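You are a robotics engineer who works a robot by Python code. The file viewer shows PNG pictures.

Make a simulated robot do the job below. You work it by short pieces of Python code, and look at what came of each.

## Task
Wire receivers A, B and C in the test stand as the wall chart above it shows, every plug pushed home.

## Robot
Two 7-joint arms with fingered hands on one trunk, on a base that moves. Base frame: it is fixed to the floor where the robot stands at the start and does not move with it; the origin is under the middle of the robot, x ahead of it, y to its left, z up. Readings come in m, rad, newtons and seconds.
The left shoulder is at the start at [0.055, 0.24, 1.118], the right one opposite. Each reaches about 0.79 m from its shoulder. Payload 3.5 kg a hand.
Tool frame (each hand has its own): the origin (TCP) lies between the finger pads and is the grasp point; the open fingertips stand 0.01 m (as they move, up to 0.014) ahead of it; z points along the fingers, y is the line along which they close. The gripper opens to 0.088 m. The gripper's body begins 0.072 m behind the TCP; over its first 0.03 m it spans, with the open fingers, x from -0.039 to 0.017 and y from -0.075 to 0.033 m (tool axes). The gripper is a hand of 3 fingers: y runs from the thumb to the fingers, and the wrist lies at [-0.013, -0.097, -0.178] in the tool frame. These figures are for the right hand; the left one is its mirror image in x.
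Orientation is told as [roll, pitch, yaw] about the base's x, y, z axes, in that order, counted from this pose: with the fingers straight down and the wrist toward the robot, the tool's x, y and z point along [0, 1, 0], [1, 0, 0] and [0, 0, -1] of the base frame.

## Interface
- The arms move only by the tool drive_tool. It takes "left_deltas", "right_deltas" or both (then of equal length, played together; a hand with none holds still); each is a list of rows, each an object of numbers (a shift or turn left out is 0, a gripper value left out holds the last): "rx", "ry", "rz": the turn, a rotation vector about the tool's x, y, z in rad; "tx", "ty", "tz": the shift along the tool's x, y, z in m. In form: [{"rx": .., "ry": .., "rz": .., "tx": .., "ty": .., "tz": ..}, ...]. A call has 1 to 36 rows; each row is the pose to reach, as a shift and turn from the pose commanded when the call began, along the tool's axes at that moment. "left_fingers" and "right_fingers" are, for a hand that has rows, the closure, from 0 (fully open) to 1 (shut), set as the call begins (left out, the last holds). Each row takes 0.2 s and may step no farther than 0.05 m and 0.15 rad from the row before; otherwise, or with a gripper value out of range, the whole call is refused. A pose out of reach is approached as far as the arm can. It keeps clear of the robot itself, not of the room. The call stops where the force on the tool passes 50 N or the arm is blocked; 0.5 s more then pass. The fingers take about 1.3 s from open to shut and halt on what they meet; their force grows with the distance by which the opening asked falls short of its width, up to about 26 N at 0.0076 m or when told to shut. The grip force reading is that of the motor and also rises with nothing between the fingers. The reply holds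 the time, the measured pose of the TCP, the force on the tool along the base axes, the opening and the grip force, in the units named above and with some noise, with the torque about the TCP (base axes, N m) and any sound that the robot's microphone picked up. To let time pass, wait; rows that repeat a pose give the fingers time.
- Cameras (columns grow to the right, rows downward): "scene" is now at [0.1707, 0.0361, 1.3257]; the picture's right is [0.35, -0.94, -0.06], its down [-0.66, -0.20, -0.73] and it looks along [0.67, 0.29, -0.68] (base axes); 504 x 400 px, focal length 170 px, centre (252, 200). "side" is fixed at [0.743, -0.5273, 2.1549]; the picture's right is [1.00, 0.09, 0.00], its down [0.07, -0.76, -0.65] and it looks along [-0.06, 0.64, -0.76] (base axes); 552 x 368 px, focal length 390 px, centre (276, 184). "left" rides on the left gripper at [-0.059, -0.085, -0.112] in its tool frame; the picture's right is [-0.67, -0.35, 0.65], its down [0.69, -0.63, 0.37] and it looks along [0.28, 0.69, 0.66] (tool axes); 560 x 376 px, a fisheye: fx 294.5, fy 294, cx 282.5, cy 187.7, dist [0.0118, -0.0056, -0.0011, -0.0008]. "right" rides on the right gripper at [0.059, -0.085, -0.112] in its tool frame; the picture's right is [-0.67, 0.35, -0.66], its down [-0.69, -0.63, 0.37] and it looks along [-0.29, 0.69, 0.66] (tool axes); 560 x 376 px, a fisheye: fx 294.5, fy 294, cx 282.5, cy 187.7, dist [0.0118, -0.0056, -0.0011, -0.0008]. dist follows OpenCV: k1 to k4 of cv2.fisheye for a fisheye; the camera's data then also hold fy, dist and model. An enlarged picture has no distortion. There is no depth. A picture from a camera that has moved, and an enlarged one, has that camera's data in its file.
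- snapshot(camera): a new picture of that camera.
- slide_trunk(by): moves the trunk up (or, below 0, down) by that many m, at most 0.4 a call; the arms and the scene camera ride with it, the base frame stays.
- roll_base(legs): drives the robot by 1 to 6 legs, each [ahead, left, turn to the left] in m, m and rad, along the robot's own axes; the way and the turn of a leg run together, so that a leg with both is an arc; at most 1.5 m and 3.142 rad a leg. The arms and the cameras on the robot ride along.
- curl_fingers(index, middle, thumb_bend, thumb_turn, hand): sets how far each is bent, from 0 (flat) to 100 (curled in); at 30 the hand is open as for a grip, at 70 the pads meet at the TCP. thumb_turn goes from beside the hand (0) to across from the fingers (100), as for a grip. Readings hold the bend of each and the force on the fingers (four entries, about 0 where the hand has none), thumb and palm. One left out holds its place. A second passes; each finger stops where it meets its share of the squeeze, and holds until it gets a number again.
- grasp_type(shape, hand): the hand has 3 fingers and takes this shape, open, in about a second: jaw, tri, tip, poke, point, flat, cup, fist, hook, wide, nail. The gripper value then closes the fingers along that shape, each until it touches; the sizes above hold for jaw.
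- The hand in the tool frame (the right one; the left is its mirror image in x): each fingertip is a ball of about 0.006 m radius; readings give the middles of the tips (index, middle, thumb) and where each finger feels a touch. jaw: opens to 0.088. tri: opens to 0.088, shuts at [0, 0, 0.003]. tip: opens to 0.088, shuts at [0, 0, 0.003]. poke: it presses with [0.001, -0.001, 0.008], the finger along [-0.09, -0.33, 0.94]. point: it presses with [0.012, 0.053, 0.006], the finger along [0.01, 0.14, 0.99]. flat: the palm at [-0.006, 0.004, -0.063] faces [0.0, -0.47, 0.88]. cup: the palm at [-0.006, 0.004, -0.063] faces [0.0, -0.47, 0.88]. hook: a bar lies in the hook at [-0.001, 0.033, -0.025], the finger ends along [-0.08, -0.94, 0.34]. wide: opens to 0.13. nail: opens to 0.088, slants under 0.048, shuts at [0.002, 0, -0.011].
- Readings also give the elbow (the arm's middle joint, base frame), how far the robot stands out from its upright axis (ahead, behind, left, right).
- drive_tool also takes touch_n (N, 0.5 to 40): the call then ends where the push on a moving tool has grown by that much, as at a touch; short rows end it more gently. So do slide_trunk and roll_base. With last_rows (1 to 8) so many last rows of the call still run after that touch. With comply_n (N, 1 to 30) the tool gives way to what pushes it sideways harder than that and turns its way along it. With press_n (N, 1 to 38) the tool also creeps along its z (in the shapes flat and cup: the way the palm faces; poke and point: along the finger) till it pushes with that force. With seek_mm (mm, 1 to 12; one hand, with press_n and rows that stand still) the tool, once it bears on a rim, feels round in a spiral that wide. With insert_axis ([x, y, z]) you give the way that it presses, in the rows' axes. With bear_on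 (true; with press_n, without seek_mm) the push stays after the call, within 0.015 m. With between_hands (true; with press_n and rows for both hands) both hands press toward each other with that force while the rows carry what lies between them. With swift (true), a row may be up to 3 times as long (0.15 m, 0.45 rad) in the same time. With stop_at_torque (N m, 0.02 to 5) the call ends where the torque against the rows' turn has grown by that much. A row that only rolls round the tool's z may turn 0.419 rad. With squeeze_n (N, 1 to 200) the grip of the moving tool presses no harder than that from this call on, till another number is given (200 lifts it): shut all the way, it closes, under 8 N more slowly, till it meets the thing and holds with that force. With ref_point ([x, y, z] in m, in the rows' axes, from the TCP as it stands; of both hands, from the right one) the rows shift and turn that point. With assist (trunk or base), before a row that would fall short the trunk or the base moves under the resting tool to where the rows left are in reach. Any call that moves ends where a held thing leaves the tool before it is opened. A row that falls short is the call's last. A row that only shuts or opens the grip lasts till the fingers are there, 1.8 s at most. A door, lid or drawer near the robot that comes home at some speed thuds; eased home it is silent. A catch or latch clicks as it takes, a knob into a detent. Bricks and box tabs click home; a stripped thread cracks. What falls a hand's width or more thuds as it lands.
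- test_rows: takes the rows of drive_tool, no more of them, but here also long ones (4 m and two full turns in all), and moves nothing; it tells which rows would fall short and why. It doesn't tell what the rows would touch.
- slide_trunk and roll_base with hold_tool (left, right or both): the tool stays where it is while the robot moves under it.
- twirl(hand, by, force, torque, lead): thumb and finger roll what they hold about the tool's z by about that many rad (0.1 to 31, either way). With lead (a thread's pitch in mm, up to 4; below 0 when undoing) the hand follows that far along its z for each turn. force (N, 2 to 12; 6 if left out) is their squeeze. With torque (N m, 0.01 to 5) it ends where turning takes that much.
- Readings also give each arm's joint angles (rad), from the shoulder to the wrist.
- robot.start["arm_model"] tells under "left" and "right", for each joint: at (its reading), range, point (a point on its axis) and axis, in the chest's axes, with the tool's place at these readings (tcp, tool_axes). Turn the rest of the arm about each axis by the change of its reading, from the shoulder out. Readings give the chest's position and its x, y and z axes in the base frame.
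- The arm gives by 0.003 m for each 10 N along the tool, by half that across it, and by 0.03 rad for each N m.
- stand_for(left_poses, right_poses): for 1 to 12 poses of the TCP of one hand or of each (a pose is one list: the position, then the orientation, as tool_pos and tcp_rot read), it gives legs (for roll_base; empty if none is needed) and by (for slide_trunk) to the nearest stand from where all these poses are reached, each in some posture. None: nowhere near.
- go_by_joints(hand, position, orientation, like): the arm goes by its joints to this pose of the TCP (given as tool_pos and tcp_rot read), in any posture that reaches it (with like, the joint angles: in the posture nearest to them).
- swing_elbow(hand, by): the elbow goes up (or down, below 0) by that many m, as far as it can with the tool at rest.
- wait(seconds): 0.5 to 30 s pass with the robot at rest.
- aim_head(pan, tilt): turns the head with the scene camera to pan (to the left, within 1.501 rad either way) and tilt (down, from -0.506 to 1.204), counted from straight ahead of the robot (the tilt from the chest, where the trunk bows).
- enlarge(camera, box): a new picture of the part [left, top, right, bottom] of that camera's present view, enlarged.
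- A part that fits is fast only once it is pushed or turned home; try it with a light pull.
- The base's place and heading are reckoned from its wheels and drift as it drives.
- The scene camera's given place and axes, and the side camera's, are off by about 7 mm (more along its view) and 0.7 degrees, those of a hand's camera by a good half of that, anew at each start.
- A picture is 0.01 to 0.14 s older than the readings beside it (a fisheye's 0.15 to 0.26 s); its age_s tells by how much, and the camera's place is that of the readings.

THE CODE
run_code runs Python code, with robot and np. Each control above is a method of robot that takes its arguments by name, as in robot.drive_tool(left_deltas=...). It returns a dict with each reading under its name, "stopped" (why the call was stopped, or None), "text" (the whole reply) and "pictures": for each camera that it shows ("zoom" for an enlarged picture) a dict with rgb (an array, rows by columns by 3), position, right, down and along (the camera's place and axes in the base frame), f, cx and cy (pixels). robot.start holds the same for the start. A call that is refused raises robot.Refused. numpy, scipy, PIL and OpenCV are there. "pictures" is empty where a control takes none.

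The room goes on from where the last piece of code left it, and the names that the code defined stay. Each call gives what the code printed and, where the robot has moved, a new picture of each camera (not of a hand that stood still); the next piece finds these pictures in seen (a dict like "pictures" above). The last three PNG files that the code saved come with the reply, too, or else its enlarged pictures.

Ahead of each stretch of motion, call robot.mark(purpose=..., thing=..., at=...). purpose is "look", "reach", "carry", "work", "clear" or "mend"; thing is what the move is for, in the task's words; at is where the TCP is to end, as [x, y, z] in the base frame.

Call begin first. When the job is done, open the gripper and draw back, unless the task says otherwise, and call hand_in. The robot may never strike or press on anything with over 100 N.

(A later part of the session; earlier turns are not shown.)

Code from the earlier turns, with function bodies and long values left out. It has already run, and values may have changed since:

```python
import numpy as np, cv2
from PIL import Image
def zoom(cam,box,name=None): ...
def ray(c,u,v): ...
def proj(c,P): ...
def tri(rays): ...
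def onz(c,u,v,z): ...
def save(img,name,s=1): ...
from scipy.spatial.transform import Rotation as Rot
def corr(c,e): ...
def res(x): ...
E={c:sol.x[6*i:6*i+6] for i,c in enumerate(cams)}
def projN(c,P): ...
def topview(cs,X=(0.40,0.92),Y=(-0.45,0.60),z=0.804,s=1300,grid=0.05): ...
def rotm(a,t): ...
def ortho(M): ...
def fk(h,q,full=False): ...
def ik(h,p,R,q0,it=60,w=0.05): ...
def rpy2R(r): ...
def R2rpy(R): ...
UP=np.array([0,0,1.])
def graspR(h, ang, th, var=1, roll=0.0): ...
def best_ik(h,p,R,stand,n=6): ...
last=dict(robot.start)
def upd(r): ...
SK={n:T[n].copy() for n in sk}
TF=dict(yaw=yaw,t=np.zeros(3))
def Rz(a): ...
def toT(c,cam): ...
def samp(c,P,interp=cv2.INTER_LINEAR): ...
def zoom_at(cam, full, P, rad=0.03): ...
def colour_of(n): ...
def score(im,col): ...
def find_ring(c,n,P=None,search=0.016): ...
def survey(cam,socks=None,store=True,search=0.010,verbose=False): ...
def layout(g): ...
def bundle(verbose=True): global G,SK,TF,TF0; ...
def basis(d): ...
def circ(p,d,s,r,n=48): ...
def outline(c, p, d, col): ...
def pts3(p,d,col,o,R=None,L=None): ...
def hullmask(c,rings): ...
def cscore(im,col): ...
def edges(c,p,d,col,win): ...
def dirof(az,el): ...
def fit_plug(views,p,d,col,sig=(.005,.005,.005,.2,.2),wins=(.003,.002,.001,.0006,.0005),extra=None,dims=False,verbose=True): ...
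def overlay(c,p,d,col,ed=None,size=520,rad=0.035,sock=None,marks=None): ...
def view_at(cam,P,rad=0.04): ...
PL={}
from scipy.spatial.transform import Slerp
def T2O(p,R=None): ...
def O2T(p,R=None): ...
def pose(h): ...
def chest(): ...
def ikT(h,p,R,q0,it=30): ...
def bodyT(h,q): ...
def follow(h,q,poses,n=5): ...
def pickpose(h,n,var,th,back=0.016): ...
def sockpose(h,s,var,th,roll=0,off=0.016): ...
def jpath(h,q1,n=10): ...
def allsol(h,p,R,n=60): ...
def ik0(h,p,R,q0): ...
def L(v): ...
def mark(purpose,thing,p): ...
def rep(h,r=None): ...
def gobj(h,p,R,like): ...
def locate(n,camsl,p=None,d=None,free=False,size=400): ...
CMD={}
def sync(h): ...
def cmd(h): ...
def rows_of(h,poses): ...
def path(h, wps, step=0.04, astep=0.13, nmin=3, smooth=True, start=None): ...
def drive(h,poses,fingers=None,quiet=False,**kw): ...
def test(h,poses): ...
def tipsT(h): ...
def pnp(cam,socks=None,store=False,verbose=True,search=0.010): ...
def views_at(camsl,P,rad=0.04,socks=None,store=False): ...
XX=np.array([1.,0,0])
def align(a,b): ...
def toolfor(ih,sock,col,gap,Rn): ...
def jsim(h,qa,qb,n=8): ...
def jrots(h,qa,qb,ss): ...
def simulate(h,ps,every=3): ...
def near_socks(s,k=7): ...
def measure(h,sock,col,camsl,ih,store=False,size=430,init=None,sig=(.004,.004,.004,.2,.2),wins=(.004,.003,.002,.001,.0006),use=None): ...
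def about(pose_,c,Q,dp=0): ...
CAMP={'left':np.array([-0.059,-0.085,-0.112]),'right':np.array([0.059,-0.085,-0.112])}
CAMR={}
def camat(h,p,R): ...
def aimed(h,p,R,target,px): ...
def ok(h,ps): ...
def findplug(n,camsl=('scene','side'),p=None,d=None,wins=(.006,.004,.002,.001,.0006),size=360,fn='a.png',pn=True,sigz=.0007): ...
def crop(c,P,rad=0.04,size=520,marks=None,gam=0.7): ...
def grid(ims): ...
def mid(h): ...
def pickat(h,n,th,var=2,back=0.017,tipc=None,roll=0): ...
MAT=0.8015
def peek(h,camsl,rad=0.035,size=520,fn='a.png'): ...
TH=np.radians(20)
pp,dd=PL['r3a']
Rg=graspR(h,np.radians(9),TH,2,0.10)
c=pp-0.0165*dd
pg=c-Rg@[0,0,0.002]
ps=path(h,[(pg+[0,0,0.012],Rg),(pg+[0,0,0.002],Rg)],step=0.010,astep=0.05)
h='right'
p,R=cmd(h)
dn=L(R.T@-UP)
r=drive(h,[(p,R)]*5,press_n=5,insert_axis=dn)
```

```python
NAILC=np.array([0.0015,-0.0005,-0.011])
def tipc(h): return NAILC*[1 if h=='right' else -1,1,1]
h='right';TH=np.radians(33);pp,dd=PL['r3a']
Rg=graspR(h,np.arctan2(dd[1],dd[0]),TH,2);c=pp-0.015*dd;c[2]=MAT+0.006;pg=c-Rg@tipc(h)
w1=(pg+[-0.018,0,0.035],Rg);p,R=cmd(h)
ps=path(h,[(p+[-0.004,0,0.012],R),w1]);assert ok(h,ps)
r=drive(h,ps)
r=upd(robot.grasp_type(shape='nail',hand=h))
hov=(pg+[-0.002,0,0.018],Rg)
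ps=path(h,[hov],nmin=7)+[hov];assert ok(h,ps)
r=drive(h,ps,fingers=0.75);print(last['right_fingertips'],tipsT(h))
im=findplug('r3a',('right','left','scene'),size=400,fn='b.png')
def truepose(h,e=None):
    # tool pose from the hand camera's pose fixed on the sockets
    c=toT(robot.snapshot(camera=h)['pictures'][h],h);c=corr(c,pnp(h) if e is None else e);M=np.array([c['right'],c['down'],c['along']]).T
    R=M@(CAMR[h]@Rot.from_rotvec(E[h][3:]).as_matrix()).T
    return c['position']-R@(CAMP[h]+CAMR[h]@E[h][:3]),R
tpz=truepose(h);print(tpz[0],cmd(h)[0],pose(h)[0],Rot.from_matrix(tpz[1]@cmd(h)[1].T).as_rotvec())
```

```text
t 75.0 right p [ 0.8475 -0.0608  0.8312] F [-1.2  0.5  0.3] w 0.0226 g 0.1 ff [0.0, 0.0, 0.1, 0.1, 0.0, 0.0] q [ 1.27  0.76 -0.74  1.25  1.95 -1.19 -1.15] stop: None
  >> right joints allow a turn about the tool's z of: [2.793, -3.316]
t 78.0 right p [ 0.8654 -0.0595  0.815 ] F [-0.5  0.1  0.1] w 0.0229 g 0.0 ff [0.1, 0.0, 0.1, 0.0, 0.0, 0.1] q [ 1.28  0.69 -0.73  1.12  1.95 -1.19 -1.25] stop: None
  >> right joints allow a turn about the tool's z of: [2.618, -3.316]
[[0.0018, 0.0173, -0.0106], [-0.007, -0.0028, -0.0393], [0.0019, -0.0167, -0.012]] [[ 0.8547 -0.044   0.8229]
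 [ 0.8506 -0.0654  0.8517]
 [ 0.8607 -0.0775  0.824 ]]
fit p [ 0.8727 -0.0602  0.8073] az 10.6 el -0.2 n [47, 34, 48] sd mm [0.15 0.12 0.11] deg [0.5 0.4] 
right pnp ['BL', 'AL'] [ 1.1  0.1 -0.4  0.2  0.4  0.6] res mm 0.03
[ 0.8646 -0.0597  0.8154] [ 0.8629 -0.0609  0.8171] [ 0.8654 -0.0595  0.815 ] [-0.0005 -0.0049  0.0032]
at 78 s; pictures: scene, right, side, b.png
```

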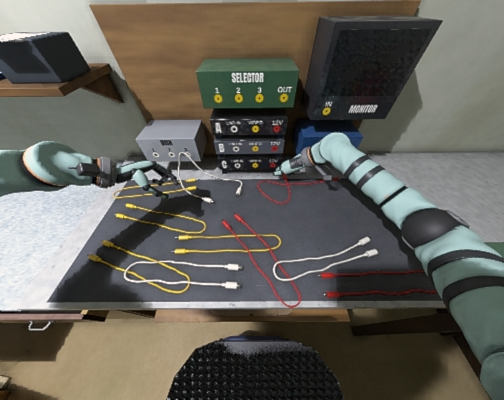

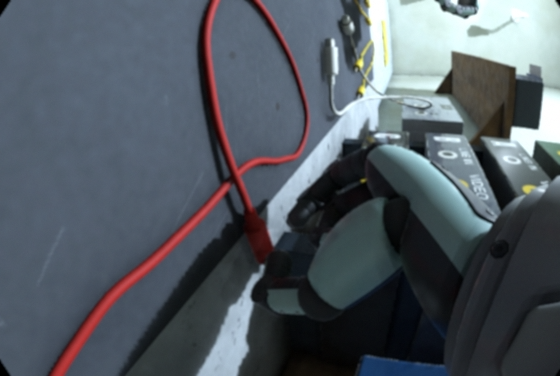

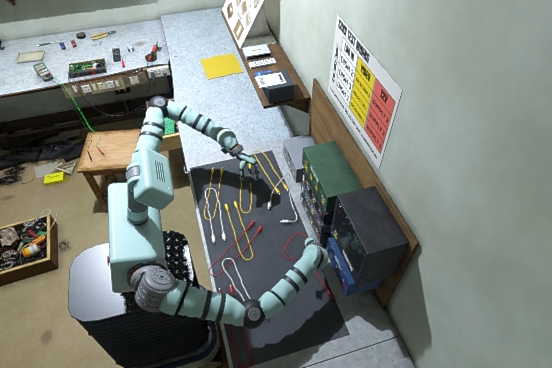

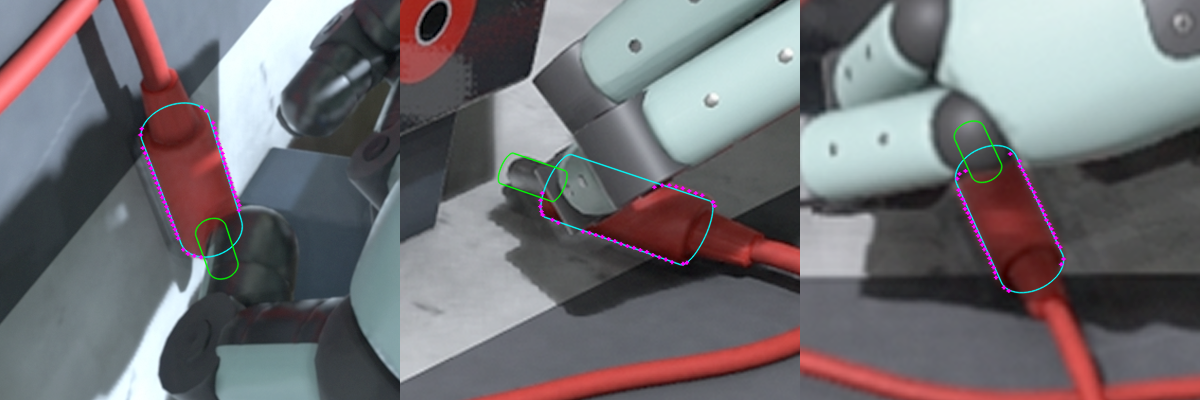

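```python
def anchor(h,tp_=None):
    p,R=tp_ or truepose(h);pm,Rm=pose(h);CMD[h]=T2O(0.7*p+0.3*pm,Slerp([0,1],Rot.from_matrix([R,Rm]))(0.3).as_matrix())
def grab(h,n,th,var=2,back=0.016,sq=6,ang=None,roll=0,press=3):
    pp,dd=PL[n];Rg=graspR(h,np.arctan2(dd[1],dd[0]) if ang is None else ang,th,var,roll);c=pp-back*dd;c[2]=MAT+0.0055;pg=c-Rg@tipc(h)
    ps=path(h,[(pg+[0,0,0.010],Rg),(pg+[0,0,0.001],Rg)],step=0.012,astep=0.06);assert ok(h,ps)
    r=drive(h,ps,touch_n=4,quiet=True)
    p,R=cmd(h);dn=L(R.T@-UP)
    for i in range(3):
        r=drive(h,[(p,R)]*3,press_n=press+0.5,insert_axis=dn,quiet=True);p,R=cmd(h)
        ff=last[h+'_finger forces']
        if ff[0]+ff[4]>1.5: break
    rep(h)
    r=drive(h,[(p,R)]*6,fingers=1.0,squeeze_n=sq,press_n=press,insert_axis=dn);print(last[h+'_fingertips'],last.get(h+'_touch'))
h='right';anchor(h,tpz);mark('reach','red lead plug',pg)
grab(h,'r3a',TH,back=0.016)
p1,d1,vs=measure(h,'CP','r',['right','left','scene'],None,init=PL['r3a'],size=400,wins=(.003,.002,.001,.0006))
```

```text
>> right joints allow a turn about the tool's z of: [2.443, -3.316]
  >> right joints allow a turn about the tool's z of: [2.443, -3.316]
t 80.1 right p [ 0.8623 -0.0602  0.7987] F [-0.2 -0.   3.9] w 0.0223 g 0.0 ff [3.0, 0.0, 0.0, 0.0, 1.4, 0.0] q [ 1.26  0.68 -0.73  1.11  1.93 -1.16 -1.26] stop: None
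t 81.8 right p [ 0.8625 -0.0603  0.799 ] F [-0.3  1.   1.9] w 0.0089 g 3.0 ff [4.8, 0.1, 0.1, 0.0, 3.1, 0.1] q [ 1.26  0.68 -0.73  1.11  1.93 -1.16 -1.26] stop: None
  >> right joints allow a turn about the tool's z of: [2.443, -3.316]
[[0.0026, 0.0094, -0.0111], [-0.0067, -0.0029, -0.0455], [0.0016, -0.0121, -0.0118]] [[0.0032, 0.0054, -0.0079], None, [0.003, -0.0083, -0.0113]]
right pnp ['BV', 'BL', 'AL'] [ 2.3  0.8 -0.1 -0.6  0.5  1.4] res mm 0.03
left pnp ['CP', 'CV', 'CL', 'BP', 'BV', 'BL', 'AP', 'AV', 'AL', 'P1'] [ 0.9 -0.2 -1.7 -0.5  0.2  0.1] res mm 0.04
scene pnp ['CP', 'CV', 'CL', 'BP', 'BV', 'BL', 'AP', 'AV', 'AL', 'D1', 'S1', 'D2', 'S2', 'S3', 'SO', 'MI'] [ 0.2  0.2  0.   0.1 -0.2  0.3] res mm 0.04
fit p [ 0.872  -0.0601  0.808 ] az 11.8 el 2.1 n [37, 12, 16] sd mm [0.14 0.23 0.14] deg [0.7 0.5] 
tip-socket mm [  9.8 -41.6 -43.2] shoulder [ -0.  -43.7 -43.6] in hand [-0.0127 -0.0016 -0.0025] [-0.8598  0.0153  0.5104]
at 82 s; pictures: scene, right, side, a.png
```

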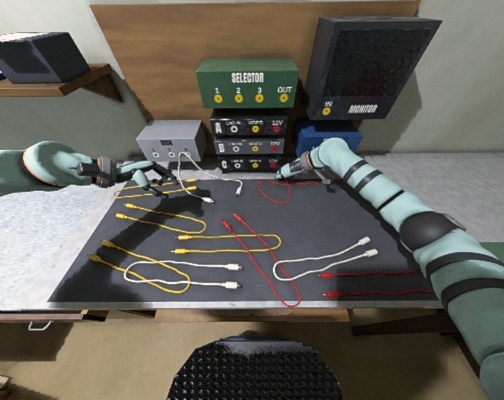

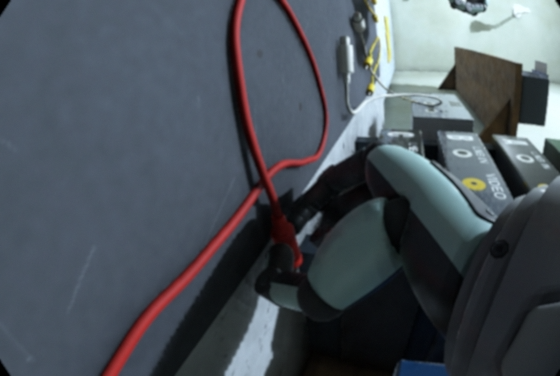

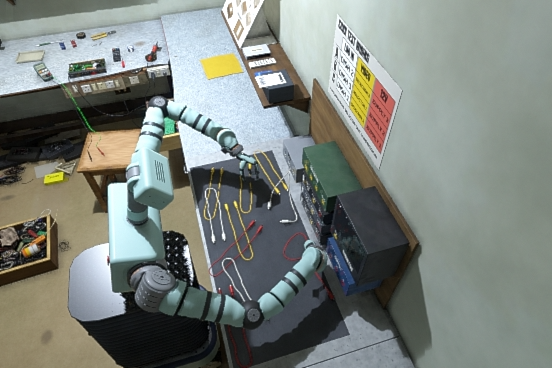

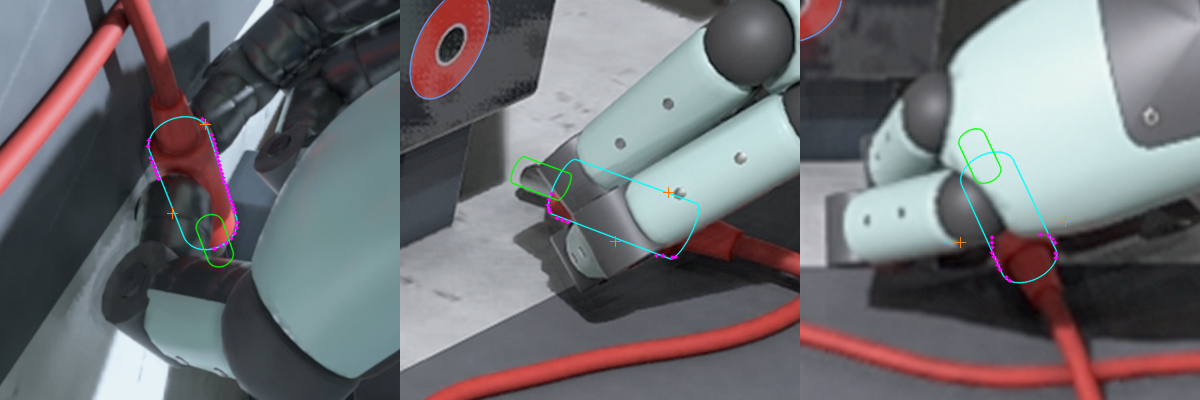

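```python
h='right';pt,Rt=pose(h);IH=(Rt.T@(p1-pt),Rt.T@d1)
pre=toolfor(IH,'CP','r',0.005,graspR(h,0,TH,2));p,R=cmd(h)
ps=[(p+[-0.001,0,0.004],R),(p+[-0.005,0,0.011],R)]
ps+=path(h,[(p+[-0.03,0.002,0.03],R),(pre[0]+[-0.018,-0.003,0],pre[1]),pre],start=ps[-1],step=0.015,astep=0.08)+[pre]
assert ok(h,ps);mark('carry','red lead plug to receiver C 12V',pre[0])
r=drive(h,ps);print(last['right_fingertips'],last.get('right_touch'))
p1,d1,vs=measure(h,'CP','r',['right','left','scene','side'],IH,store=True,size=520,use=['right','left','scene'])
```

```text
t 84.2 right p [ 0.8497 -0.0158  0.8428] F [ 0.6 -0.1 -0.6] w 0.0073 g 3.2 ff [2.3, 0.0, 0.1, 0.0, 2.3, 0.0] q [ 1.35  0.71 -0.84  1.34  1.66 -1.09 -0.71] stop: None
  >> right joints allow a turn about the tool's z of: [2.793, -1.571]
[[0.0033, 0.0092, -0.0097], [-0.0067, -0.0029, -0.0455], [0.0017, -0.0128, -0.0124]] [[0.0035, 0.0038, -0.0104], None, [0.0033, -0.008, -0.0108]]
right pnp ['AL', 'D1', 'D3'] [-0.4 -2.2 -2.5 -1.  -0.6 -0.5] res mm 0.05
left pnp ['CP', 'CV', 'CL', 'BP', 'BV', 'BL', 'AP', 'AV', 'AL'] [ 0.9 -0.3 -1.8 -0.6  0.2  0.2] res mm 0.04
scene pnp ['CV', 'CL', 'BP', 'BV', 'BL', 'AP', 'AV', 'AL', 'D1', 'S1', 'D2', 'S2', 'S3', 'SO', 'MI'] [ 0.3  0.2  0.  -0.  -0.2  0.4] res mm 0.04
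side pnp ['S2', 'P3', 'S3', 'SO', 'MI'] [-0.6 -0.2 -2.5  0.5  0.  -0.3] res mm 0.03
fit p [ 0.8566 -0.017   0.8504] az 0.4 el 0.6 n [23, 9, 32] sd mm [0.32 0.25 0.23] deg [0.8 0.7] 
tip-socket mm [-5.4 -0.6 -1.1] shoulder [-15.4  -0.6  -1.2] in hand [-0.0098 -0.0012 -0.0031] [-0.8665  0.0229  0.4987]
at 84 s; pictures: scene, right, side, a.png
```

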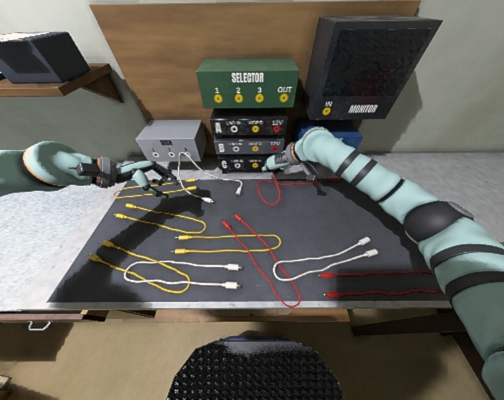

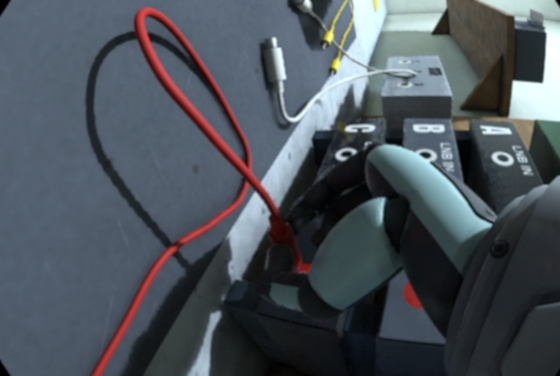

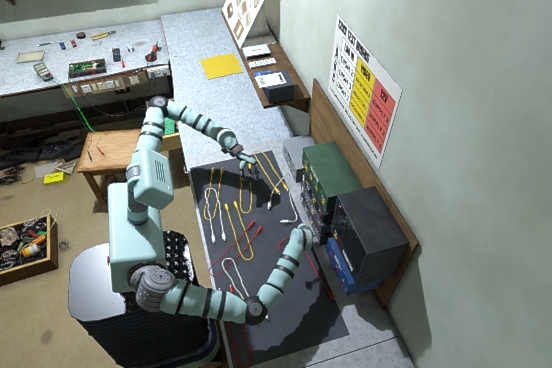

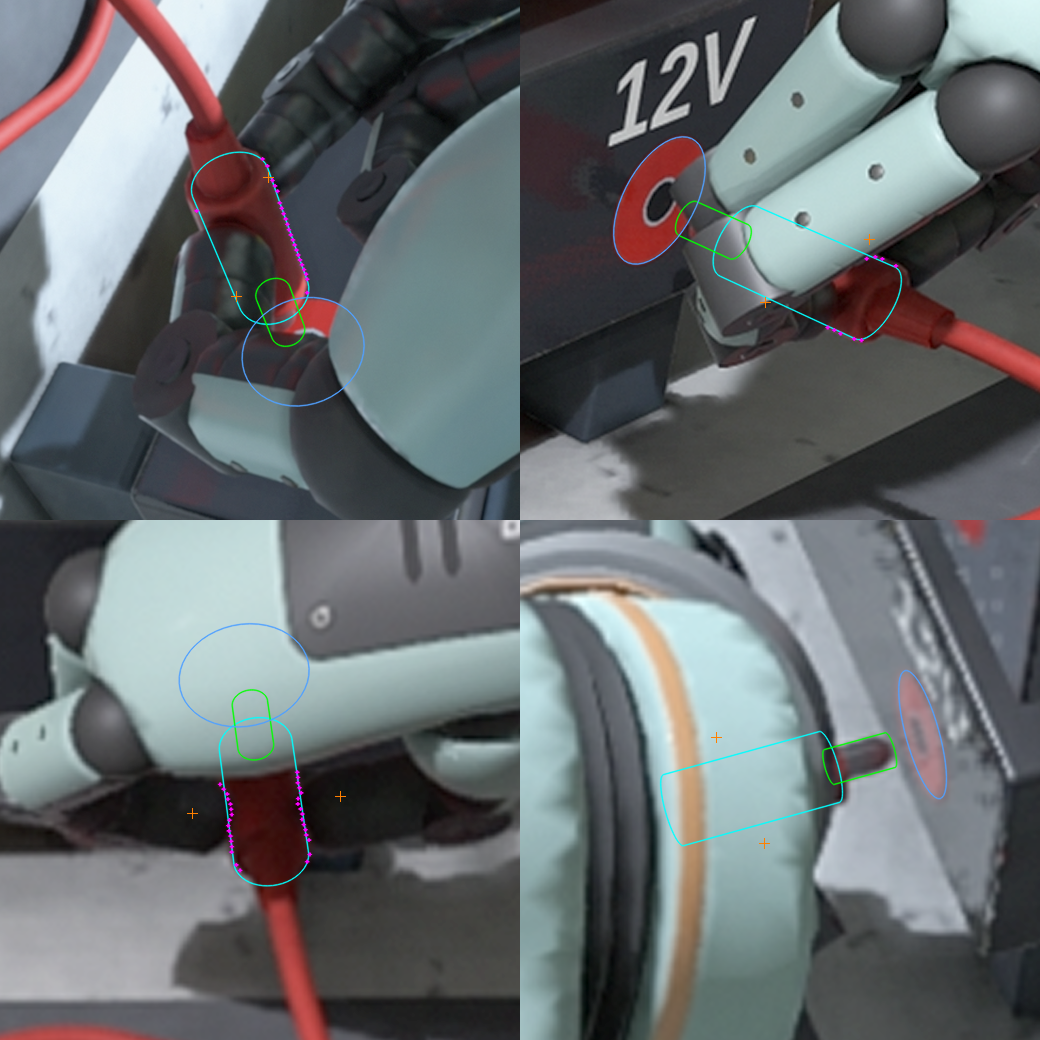

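```python
h='right';p,R=cmd(h);dp=np.array([0.0045,0.0006,0.0011])
mark('work','red lead plug into receiver C 12V',p+[0.0155,0,0])
r=drive(h,[(p+dp*0.5,R),(p+dp,R),(p+dp,R),(p+dp,R)]);print(last['right_fingertips'],last.get('right_touch'))
p1,d1,vs=measure(h,'CP','r',['right','left','scene','side'],IH,init=(p1+dp,d1),size=520,use=['right','left','scene'],wins=(.002,.001,.0006))
save(grid([crop(v,SK['CP']-XX*0.012,0.025,520,gam=0.6) for v in vs]),'b.png')
```

```text
t 85.1 right p [ 0.8515 -0.0162  0.8423] F [ 0.1  0.6 -0.1] w 0.0073 g 3.4 ff [2.2, 0.0, 0.1, 0.0, 2.4, 0.0] q [ 1.35  0.7  -0.83  1.31  1.67 -1.09 -0.72] stop: None
  >> right joints allow a turn about the tool's z of: [2.793, -1.396]
[[0.0033, 0.0092, -0.0097], [-0.0067, -0.0029, -0.0455], [0.0017, -0.0128, -0.0124]] [[0.0032, 0.0041, -0.0104], None, [0.0024, -0.0073, -0.0109]]
right pnp ['CL', 'AL', 'D1'] [ 2.2  1.5 -0.1 -0.7 -0.3  0.6] res mm 0.02
left pnp ['CV', 'CL', 'BP', 'BV', 'BL', 'AP', 'AV', 'AL'] [ 0.9 -0.3 -1.9 -0.7  0.3  0.2] res mm 0.04
scene pnp ['CV', 'CL', 'BP', 'BV', 'BL', 'AP', 'AV', 'AL', 'D1', 'S1', 'D2', 'S2', 'S3', 'SO', 'MI'] [ 0.3  0.2 -0.1 -0.  -0.2  0.3] res mm 0.04
side pnp ['S2', 'S3', 'SO'] [-0.   0.  -0.4  0.6 -0.2  0.1] res mm 0.03
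fit p [ 0.8614 -0.0164  0.852 ] az 0.7 el 2.1 n [31, 15, 32] sd mm [0.23 0.24 0.2 ] deg [0.7 0.6] 
tip-socket mm [-0.6  0.1  0.8] shoulder [-10.6  -0.    0.4] in hand [-0.0135 -0.0001 -0.0033] [-0.8783  0.025   0.4775]
at 85 s; pictures: scene, right, side, a.png, b.png
```

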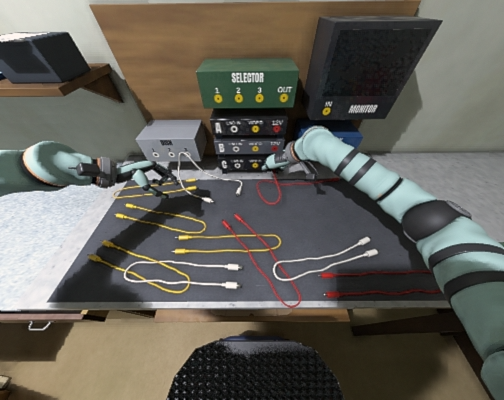

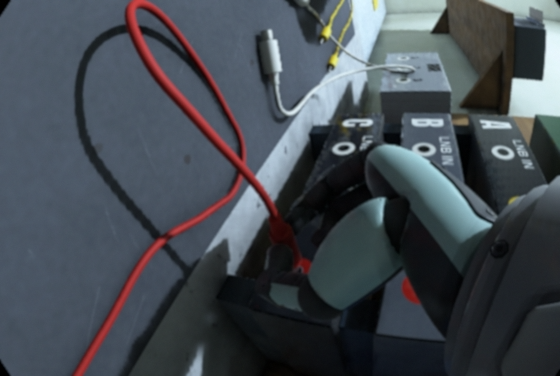

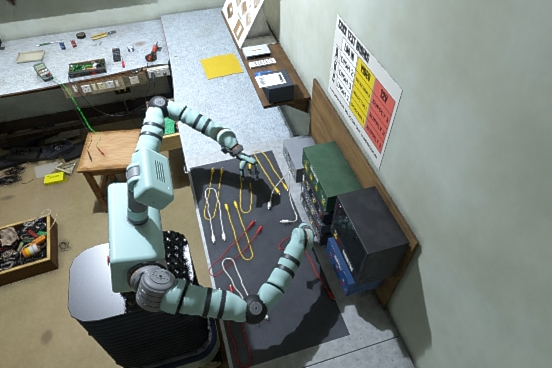

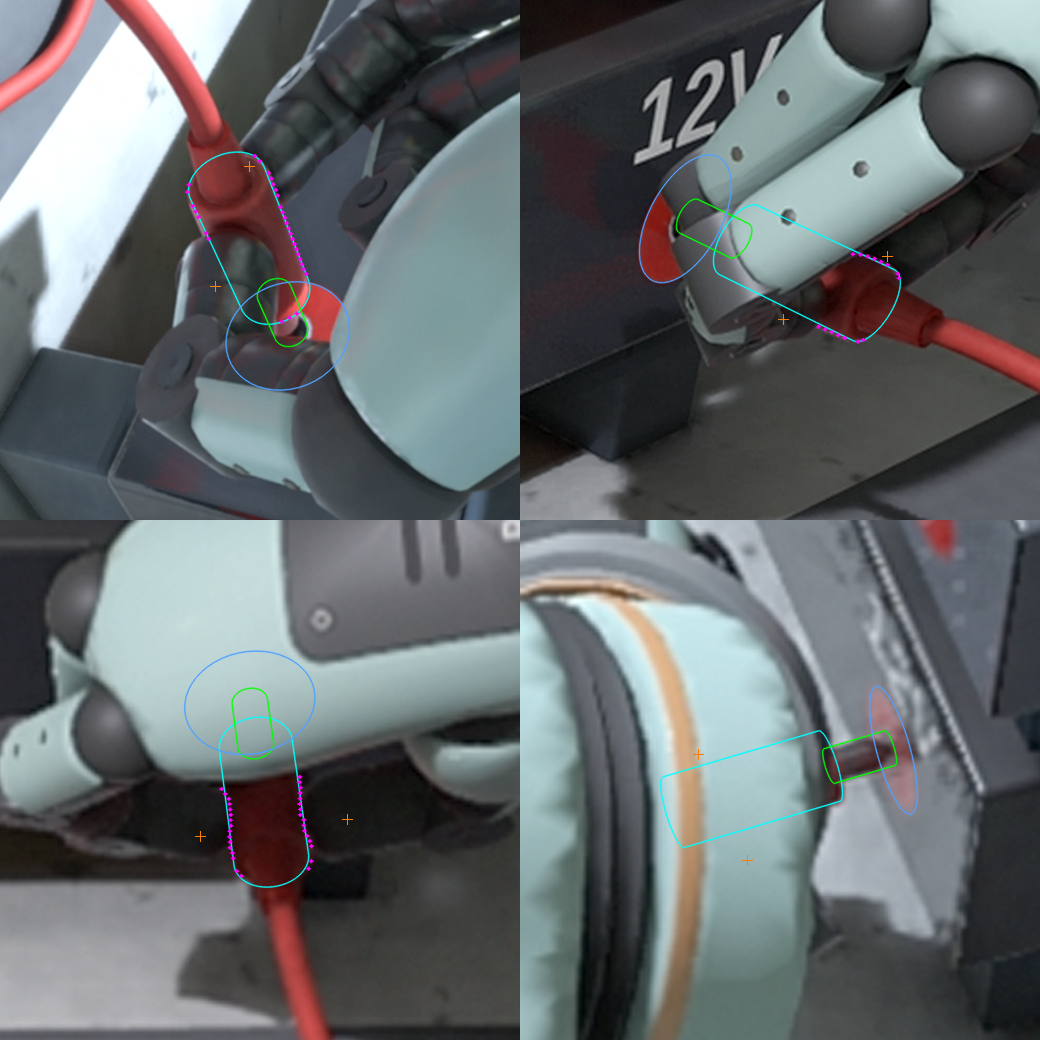

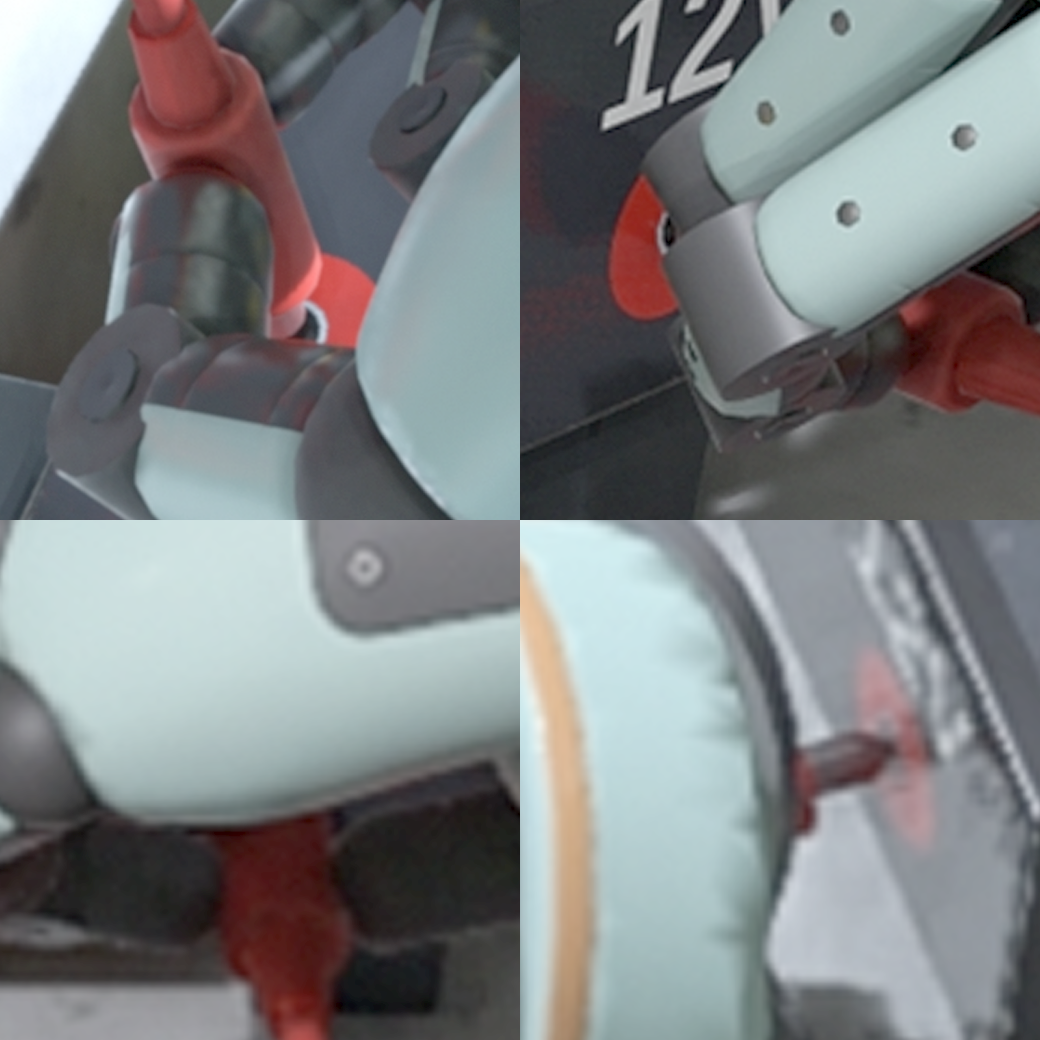

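```python
def step(h,sock,col,dp,camsl=('right','left','scene','side'),use=('right','left','scene'),n=2,**kw):
    global p1,d1,vs
    p,R=cmd(h);dp=np.array(dp,float)
    r=drive(h,[(p+dp*(i+1)/n,R) for i in range(n)]+[(p+dp,R)]*2,**kw);print(last[h+'_fingertips'],last.get(h+'_touch'),'torque',Rz(TF['yaw']).T@last[h+'_torque'])
    p1,d1,vs=measure(h,sock,col,list(camsl),IH,init=(p1+dp*0.7,d1),size=400,use=use,wins=(.003,.002,.001,.0006))
    im=grid([crop(v,SK[sock]-XX*0.012,0.025,400,gam=0.6) for v in vs]);save(np.hstack([np.array(Image.open('a.png')),im]),'a.png')
step('right','CP','r',[0.0025,0,-0.0004])
```

```text
t 86.0 right p [ 0.854  -0.0162  0.843 ] F [-1.6  0.   0.1] w 0.0076 g 2.7 ff [2.4, 0.1, 0.0, 0.1, 2.5, 0.1] q [ 1.36  0.7  -0.83  1.3   1.67 -1.09 -0.74] stop: None
  >> right joints allow a turn about the tool's z of: [2.793, -1.396]
[[0.0036, 0.0082, -0.0108], [-0.0067, -0.0029, -0.0455], [0.0018, -0.0117, -0.0115]] [[0.0012, 0.0044, -0.0092], None, [0.0031, -0.0074, -0.0108]] torque [ 0.0236 -0.0211  0.    ]
right pnp ['CL', 'BL', 'AL', 'D1', 'D3'] [ 1.7 -0.2  0.5 -0.9  0.9  0. ] res mm 0.04
left pnp ['CV', 'CL', 'BP', 'BV', 'BL', 'AP', 'AV', 'AL'] [ 1.1 -0.3 -2.1 -0.5  0.2  0.3] res mm 0.04
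scene pnp ['CV', 'CL', 'BP', 'BV', 'BL', 'AP', 'AV', 'AL', 'D1', 'S1', 'D2', 'S2', 'S3', 'SO', 'MI'] [ 0.1  0.3 -0.   0.  -0.2  0.3] res mm 0.04
side pnp ['S2', 'S3', 'SO'] [-0.1  0.1 -0.5  0.7 -0.2  0.3] res mm 0.04
fit p [ 0.8629 -0.0166  0.8523] az 0.1 el 3.6 n [32, 15, 34] sd mm [0.21 0.19 0.19] deg [0.6 0.6] 
tip-socket mm [ 0.9 -0.2  1.3] shoulder [-9.1 -0.2  0.7] in hand [-0.0124 -0.0003 -0.0034] [-0.8902  0.0145  0.4553]
at 86 s; pictures: scene, side, a.png
```

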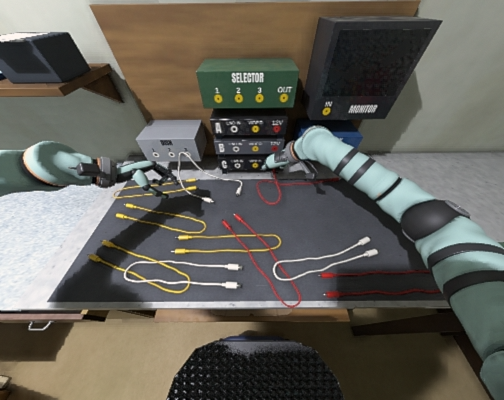

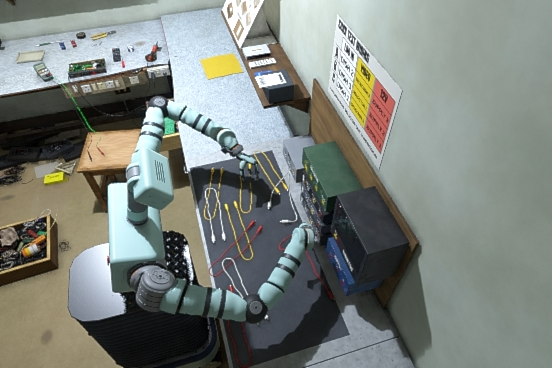

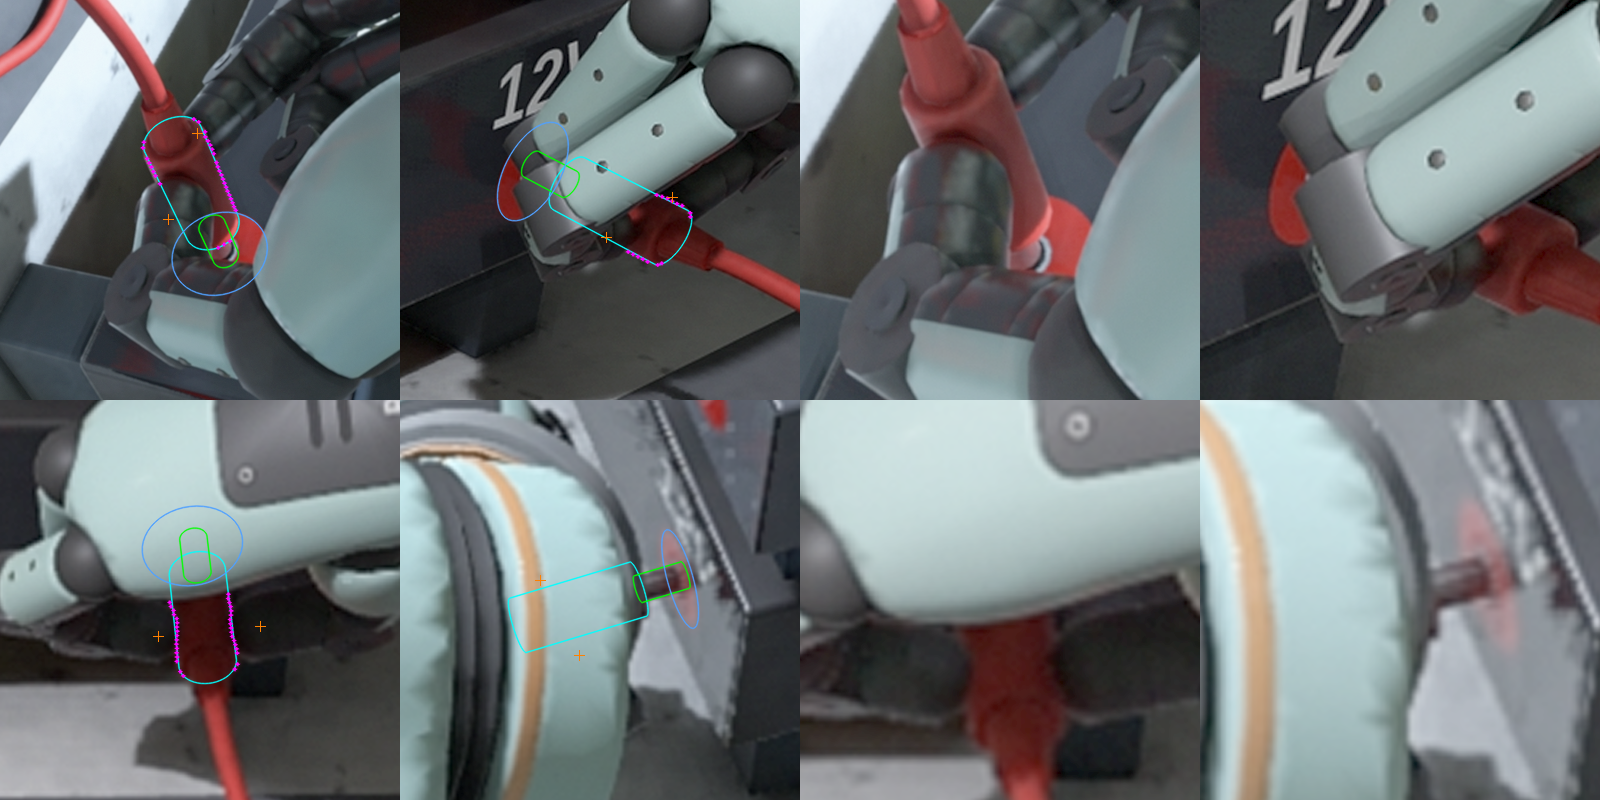

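```python
h='right';P=cmd(h);tip=p1+d1*0.010;Q=align(d1,dirof(0,np.radians(0.5)))
a=about(P,tip,Q,np.array([-0.0025,0.0002,-0.0013]))
r=drive(h,[(P[0]+[-0.002,0,0],P[1]),a,a])
p1=tip+[-0.0015,0.0002,-0.0013]-XX*0.01;d1=XX
step('right','CP','r',[0.004,0,0],n=3)
```

```text
t 87.1 right p [ 0.851  -0.0137  0.8418] F [ 0.1 -0.5  0. ] w 0.0076 g 2.8 ff [2.4, 0.0, 0.0, 0.0, 2.4, 0.0] q [ 1.37  0.69 -0.84  1.27  1.72 -1.13 -0.71] stop: None
  >> right joints allow a turn about the tool's z of: [3.142, -1.047]
t 88.2 right p [ 0.855  -0.0128  0.8417] F [-1.4 -1.6  0.1] w 0.0077 g 2.7 ff [2.0, 0.1, 0.0, 0.1, 2.4, 0.0] q [ 1.38  0.68 -0.83  1.24  1.73 -1.14 -0.73] stop: None
  >> right joints allow a turn about the tool's z of: [3.316, -1.047]
[[0.0028, 0.0085, -0.0103], [-0.0067, -0.0029, -0.0455], [0.0018, -0.0117, -0.0115]] [[0.0029, 0.0043, -0.0104], None, [0.0022, -0.0076, -0.0111]] torque [ 0.0184 -0.0079  0.    ]
right pnp ['CL', 'BL', 'AL', 'D1', 'D3'] [ 1.8 -0.5 -0.4 -1.2  0.5 -0.1] res mm 0.05
left pnp ['CV', 'CL', 'BP', 'BV', 'BL', 'AP', 'AV', 'AL'] [ 1.1 -0.3 -2.  -0.4  0.2  0.2] res mm 0.04
scene pnp ['CV', 'CL', 'BP', 'BV', 'BL', 'AP', 'AV', 'AL', 'D1', 'S1', 'D2', 'S2', 'S3', 'SO', 'MI'] [ 0.2  0.2 -0.  -0.  -0.2  0.3] res mm 0.04
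side pnp ['S2', 'S3', 'SO'] [-0.   0.1 -0.5  0.7 -0.2  0.2] res mm 0.04
fit p [ 0.863  -0.016   0.8522] az -2.1 el 2.7 n [33, 18, 42] sd mm [0.21 0.17 0.19] deg [0.6 0.6] 
tip-socket mm [1.  0.  1.1] shoulder [-9.   0.4  0.6] in hand [-0.012  -0.003  -0.0056] [-0.9069 -0.0149  0.421 ]
at 88 s; pictures: scene, right, side, a.png
```

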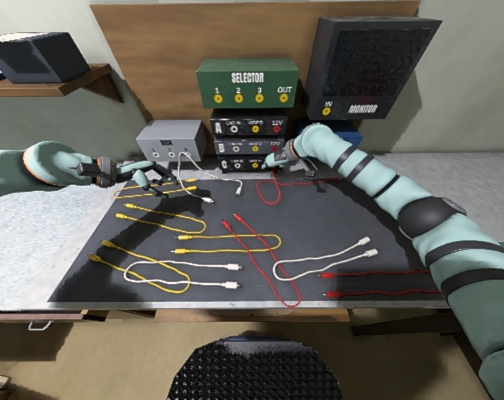

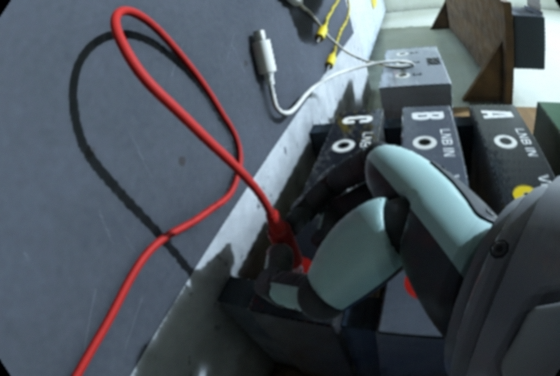

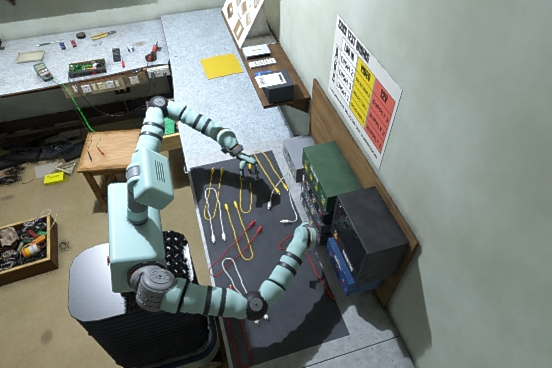

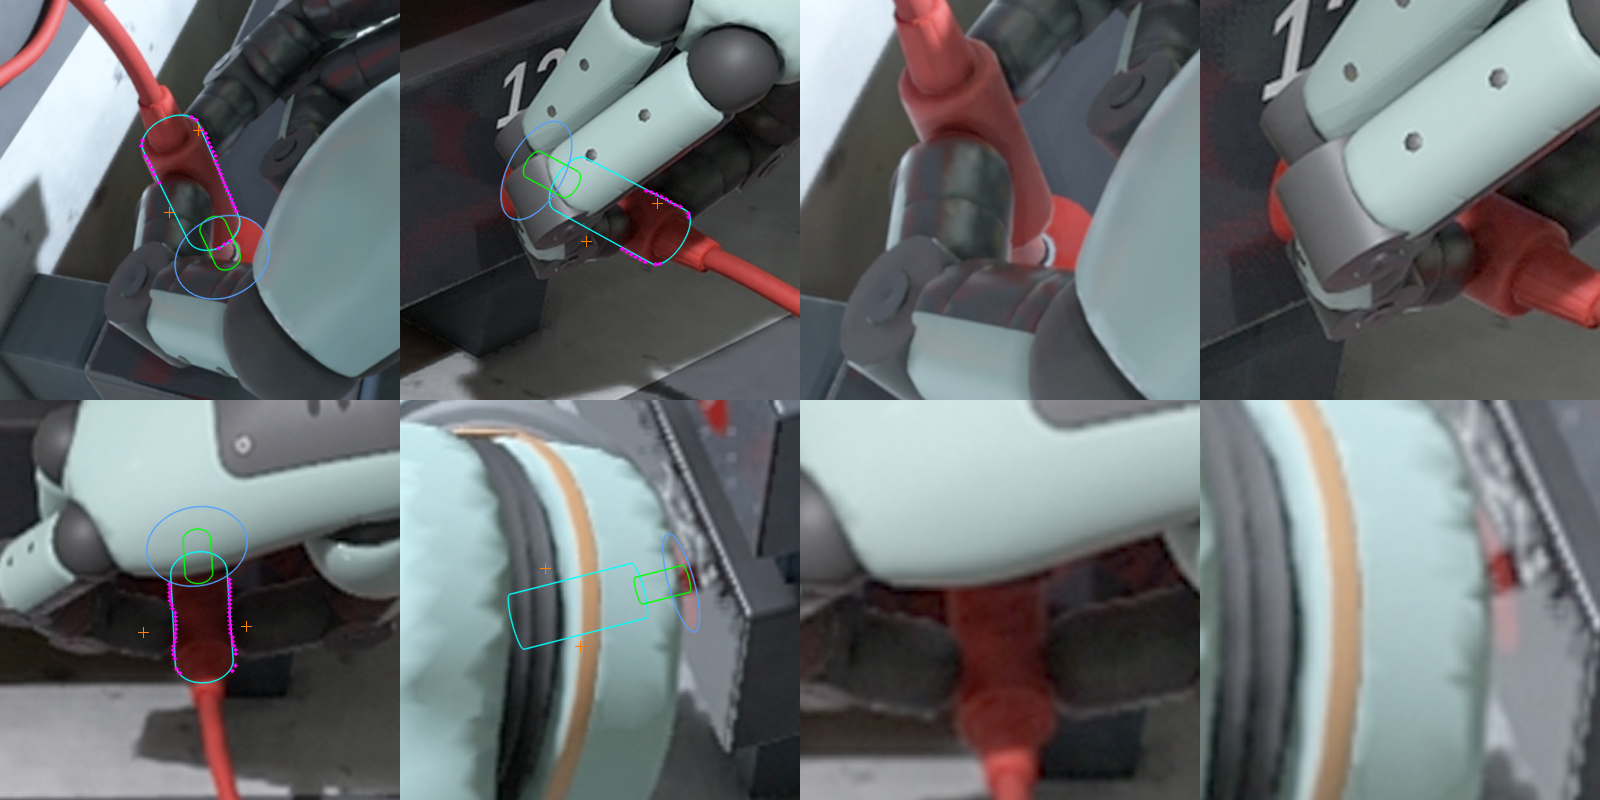

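```python
step('right','CP','r',[0.0012,-0.0014,0],n=3,fingers=1.0,squeeze_n=11)
```

```text
t 89.7 right p [ 0.8564 -0.0159  0.8422] F [-1.7  0.2 -0.1] w 0.0065 g 5.9 ff [8.9, 0.0, 0.0, 0.0, 8.6, 0.1] q [ 1.38  0.68 -0.83  1.23  1.74 -1.14 -0.74] stop: None
  >> right joints allow a turn about the tool's z of: [3.316, -1.047]
[[0.004, 0.008, -0.0092], [-0.0074, -0.0017, -0.0496], [0.0033, -0.0119, -0.0114]] [[0.0014, 0.0039, -0.0069], None, [0.0024, -0.0082, -0.0079]] torque [-0.0263 -0.0105  0.04  ]
right pnp ['CL', 'BL', 'AL', 'D1', 'D3'] [ 0.5  0.6  1.1 -1.   0.   0.4] res mm 0.04
left pnp ['CV', 'CL', 'BP', 'BV', 'BL', 'AP', 'AV', 'AL'] [ 1.1 -0.4 -1.7 -0.6  0.2  0.2] res mm 0.04
scene pnp ['CV', 'CL', 'BP', 'BV', 'BL', 'AP', 'AV', 'AL', 'D1', 'S1', 'D2', 'S2', 'S3', 'SO', 'MI'] [ 0.3  0.2  0.1 -0.  -0.2  0.3] res mm 0.04
side pnp ['AL', 'S2', 'S3', 'SO'] [-0.4  0.4 -0.4  0.9  0.1  0.3] res mm 0.05
fit p [ 0.8641 -0.017   0.8517] az 1.3 el 7.2 n [29, 20, 51] sd mm [0.21 0.17 0.21] deg [0.6 0.7] 
tip-socket mm [ 2.  -0.4  1.3] shoulder [-7.9 -0.6  0. ] in hand [-0.0112 -0.0009 -0.0048] [-0.9371  0.044   0.3462]
at 90 s; pictures: scene, side, a.png
```

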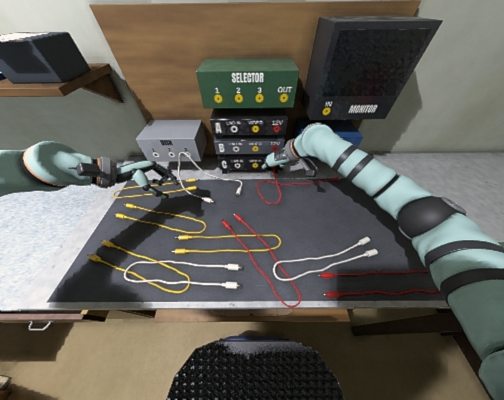

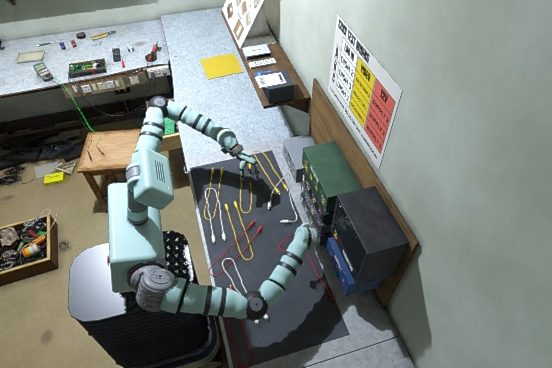

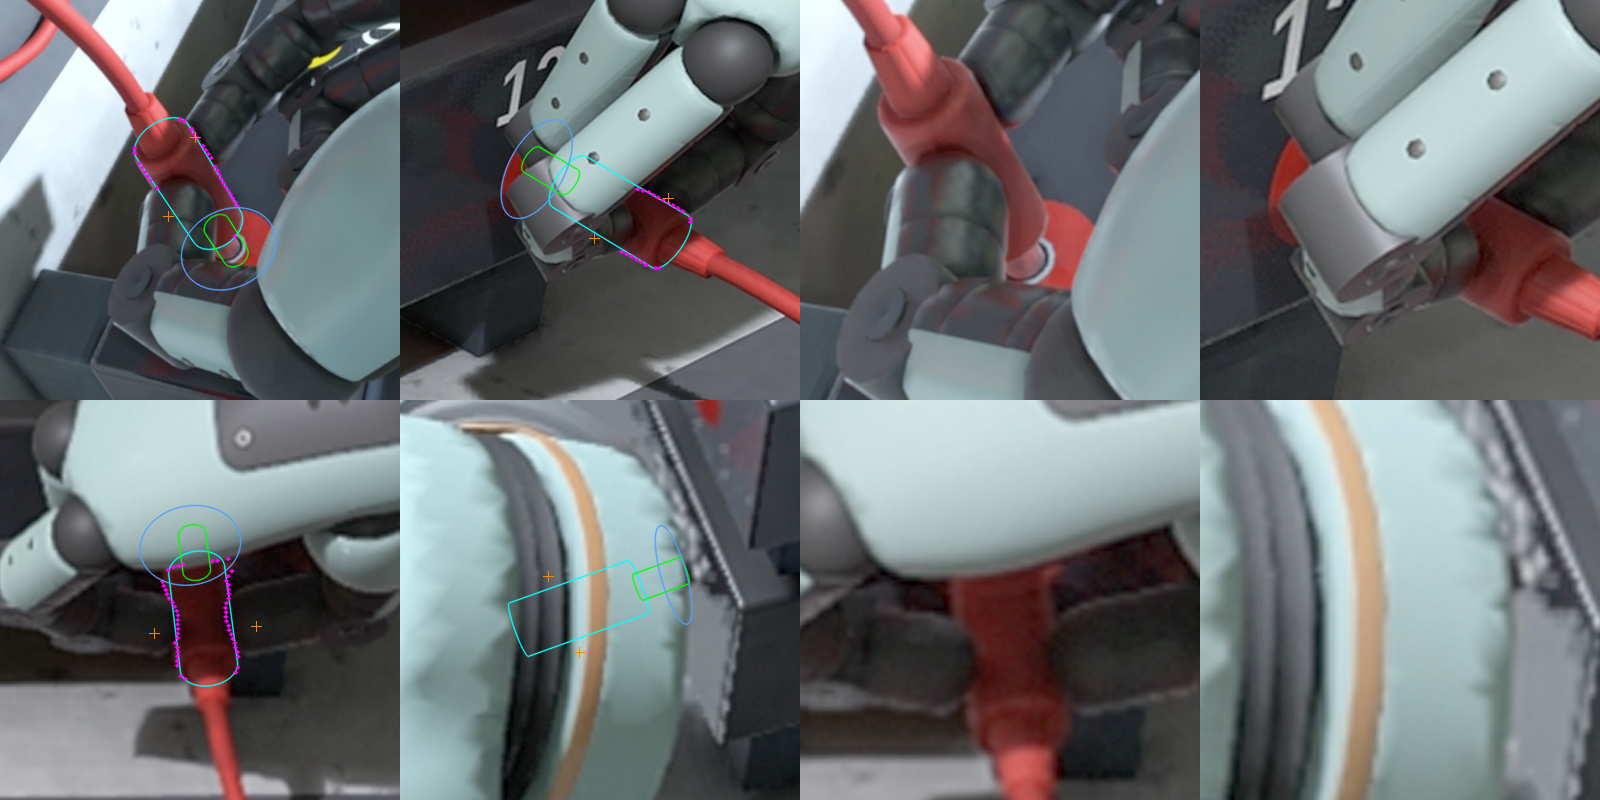

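```python
step('right','CP','r',[0.003,0,0.002],n=2)
```

```text
t 91.2 right p [ 0.8601 -0.016   0.8446] F [-2.8  0.  -2.1] w 0.0069 g 11.2 ff [9.8, 0.0, 0.0, 0.0, 8.9, 0.0] q [ 1.39  0.67 -0.83  1.22  1.74 -1.14 -0.75] stop: None
  >> right joints allow a turn about the tool's z of: [3.316, -0.873]
[[0.0038, 0.0077, -0.0113], [-0.0074, -0.0017, -0.0496], [0.0033, -0.0118, -0.0121]] [[0.0011, 0.0034, -0.008], None, [0.0024, -0.0075, -0.0083]] torque [-0.0329 -0.0511  0.03  ]
right pnp ['CL', 'BL', 'AL', 'D1'] [ 0.6  1.3  0.7 -1.  -0.1 -0. ] res mm 0.04
left pnp ['CV', 'CL', 'BP', 'BV', 'BL', 'AP', 'AV', 'AL'] [ 1.2 -0.5 -1.7 -0.7  0.1  0.4] res mm 0.04
scene pnp ['CV', 'CL', 'BP', 'BV', 'BL', 'AP', 'AV', 'AL', 'D1', 'S1', 'D2', 'S2', 'S3', 'SO', 'MI'] [ 0.3  0.2  0.   0.  -0.3  0.4] res mm 0.04
side pnp ['S2', 'S3', 'SO', 'MI'] [-0.1  0.2 -1.5  0.8 -0.2  0.3] res mm 0.03
fit p [ 0.8654 -0.0168  0.8524] az 2.5 el 5.4 n [34, 23, 55] sd mm [0.19 0.16 0.19] deg [0.5 0.6] 
tip-socket mm [ 3.3 -0.   1.7] shoulder [-6.6 -0.5  0.8] in hand [-0.0083 -0.0008 -0.0045] [-0.9249  0.0653  0.3746]
at 91 s; pictures: scene, side, a.png
```

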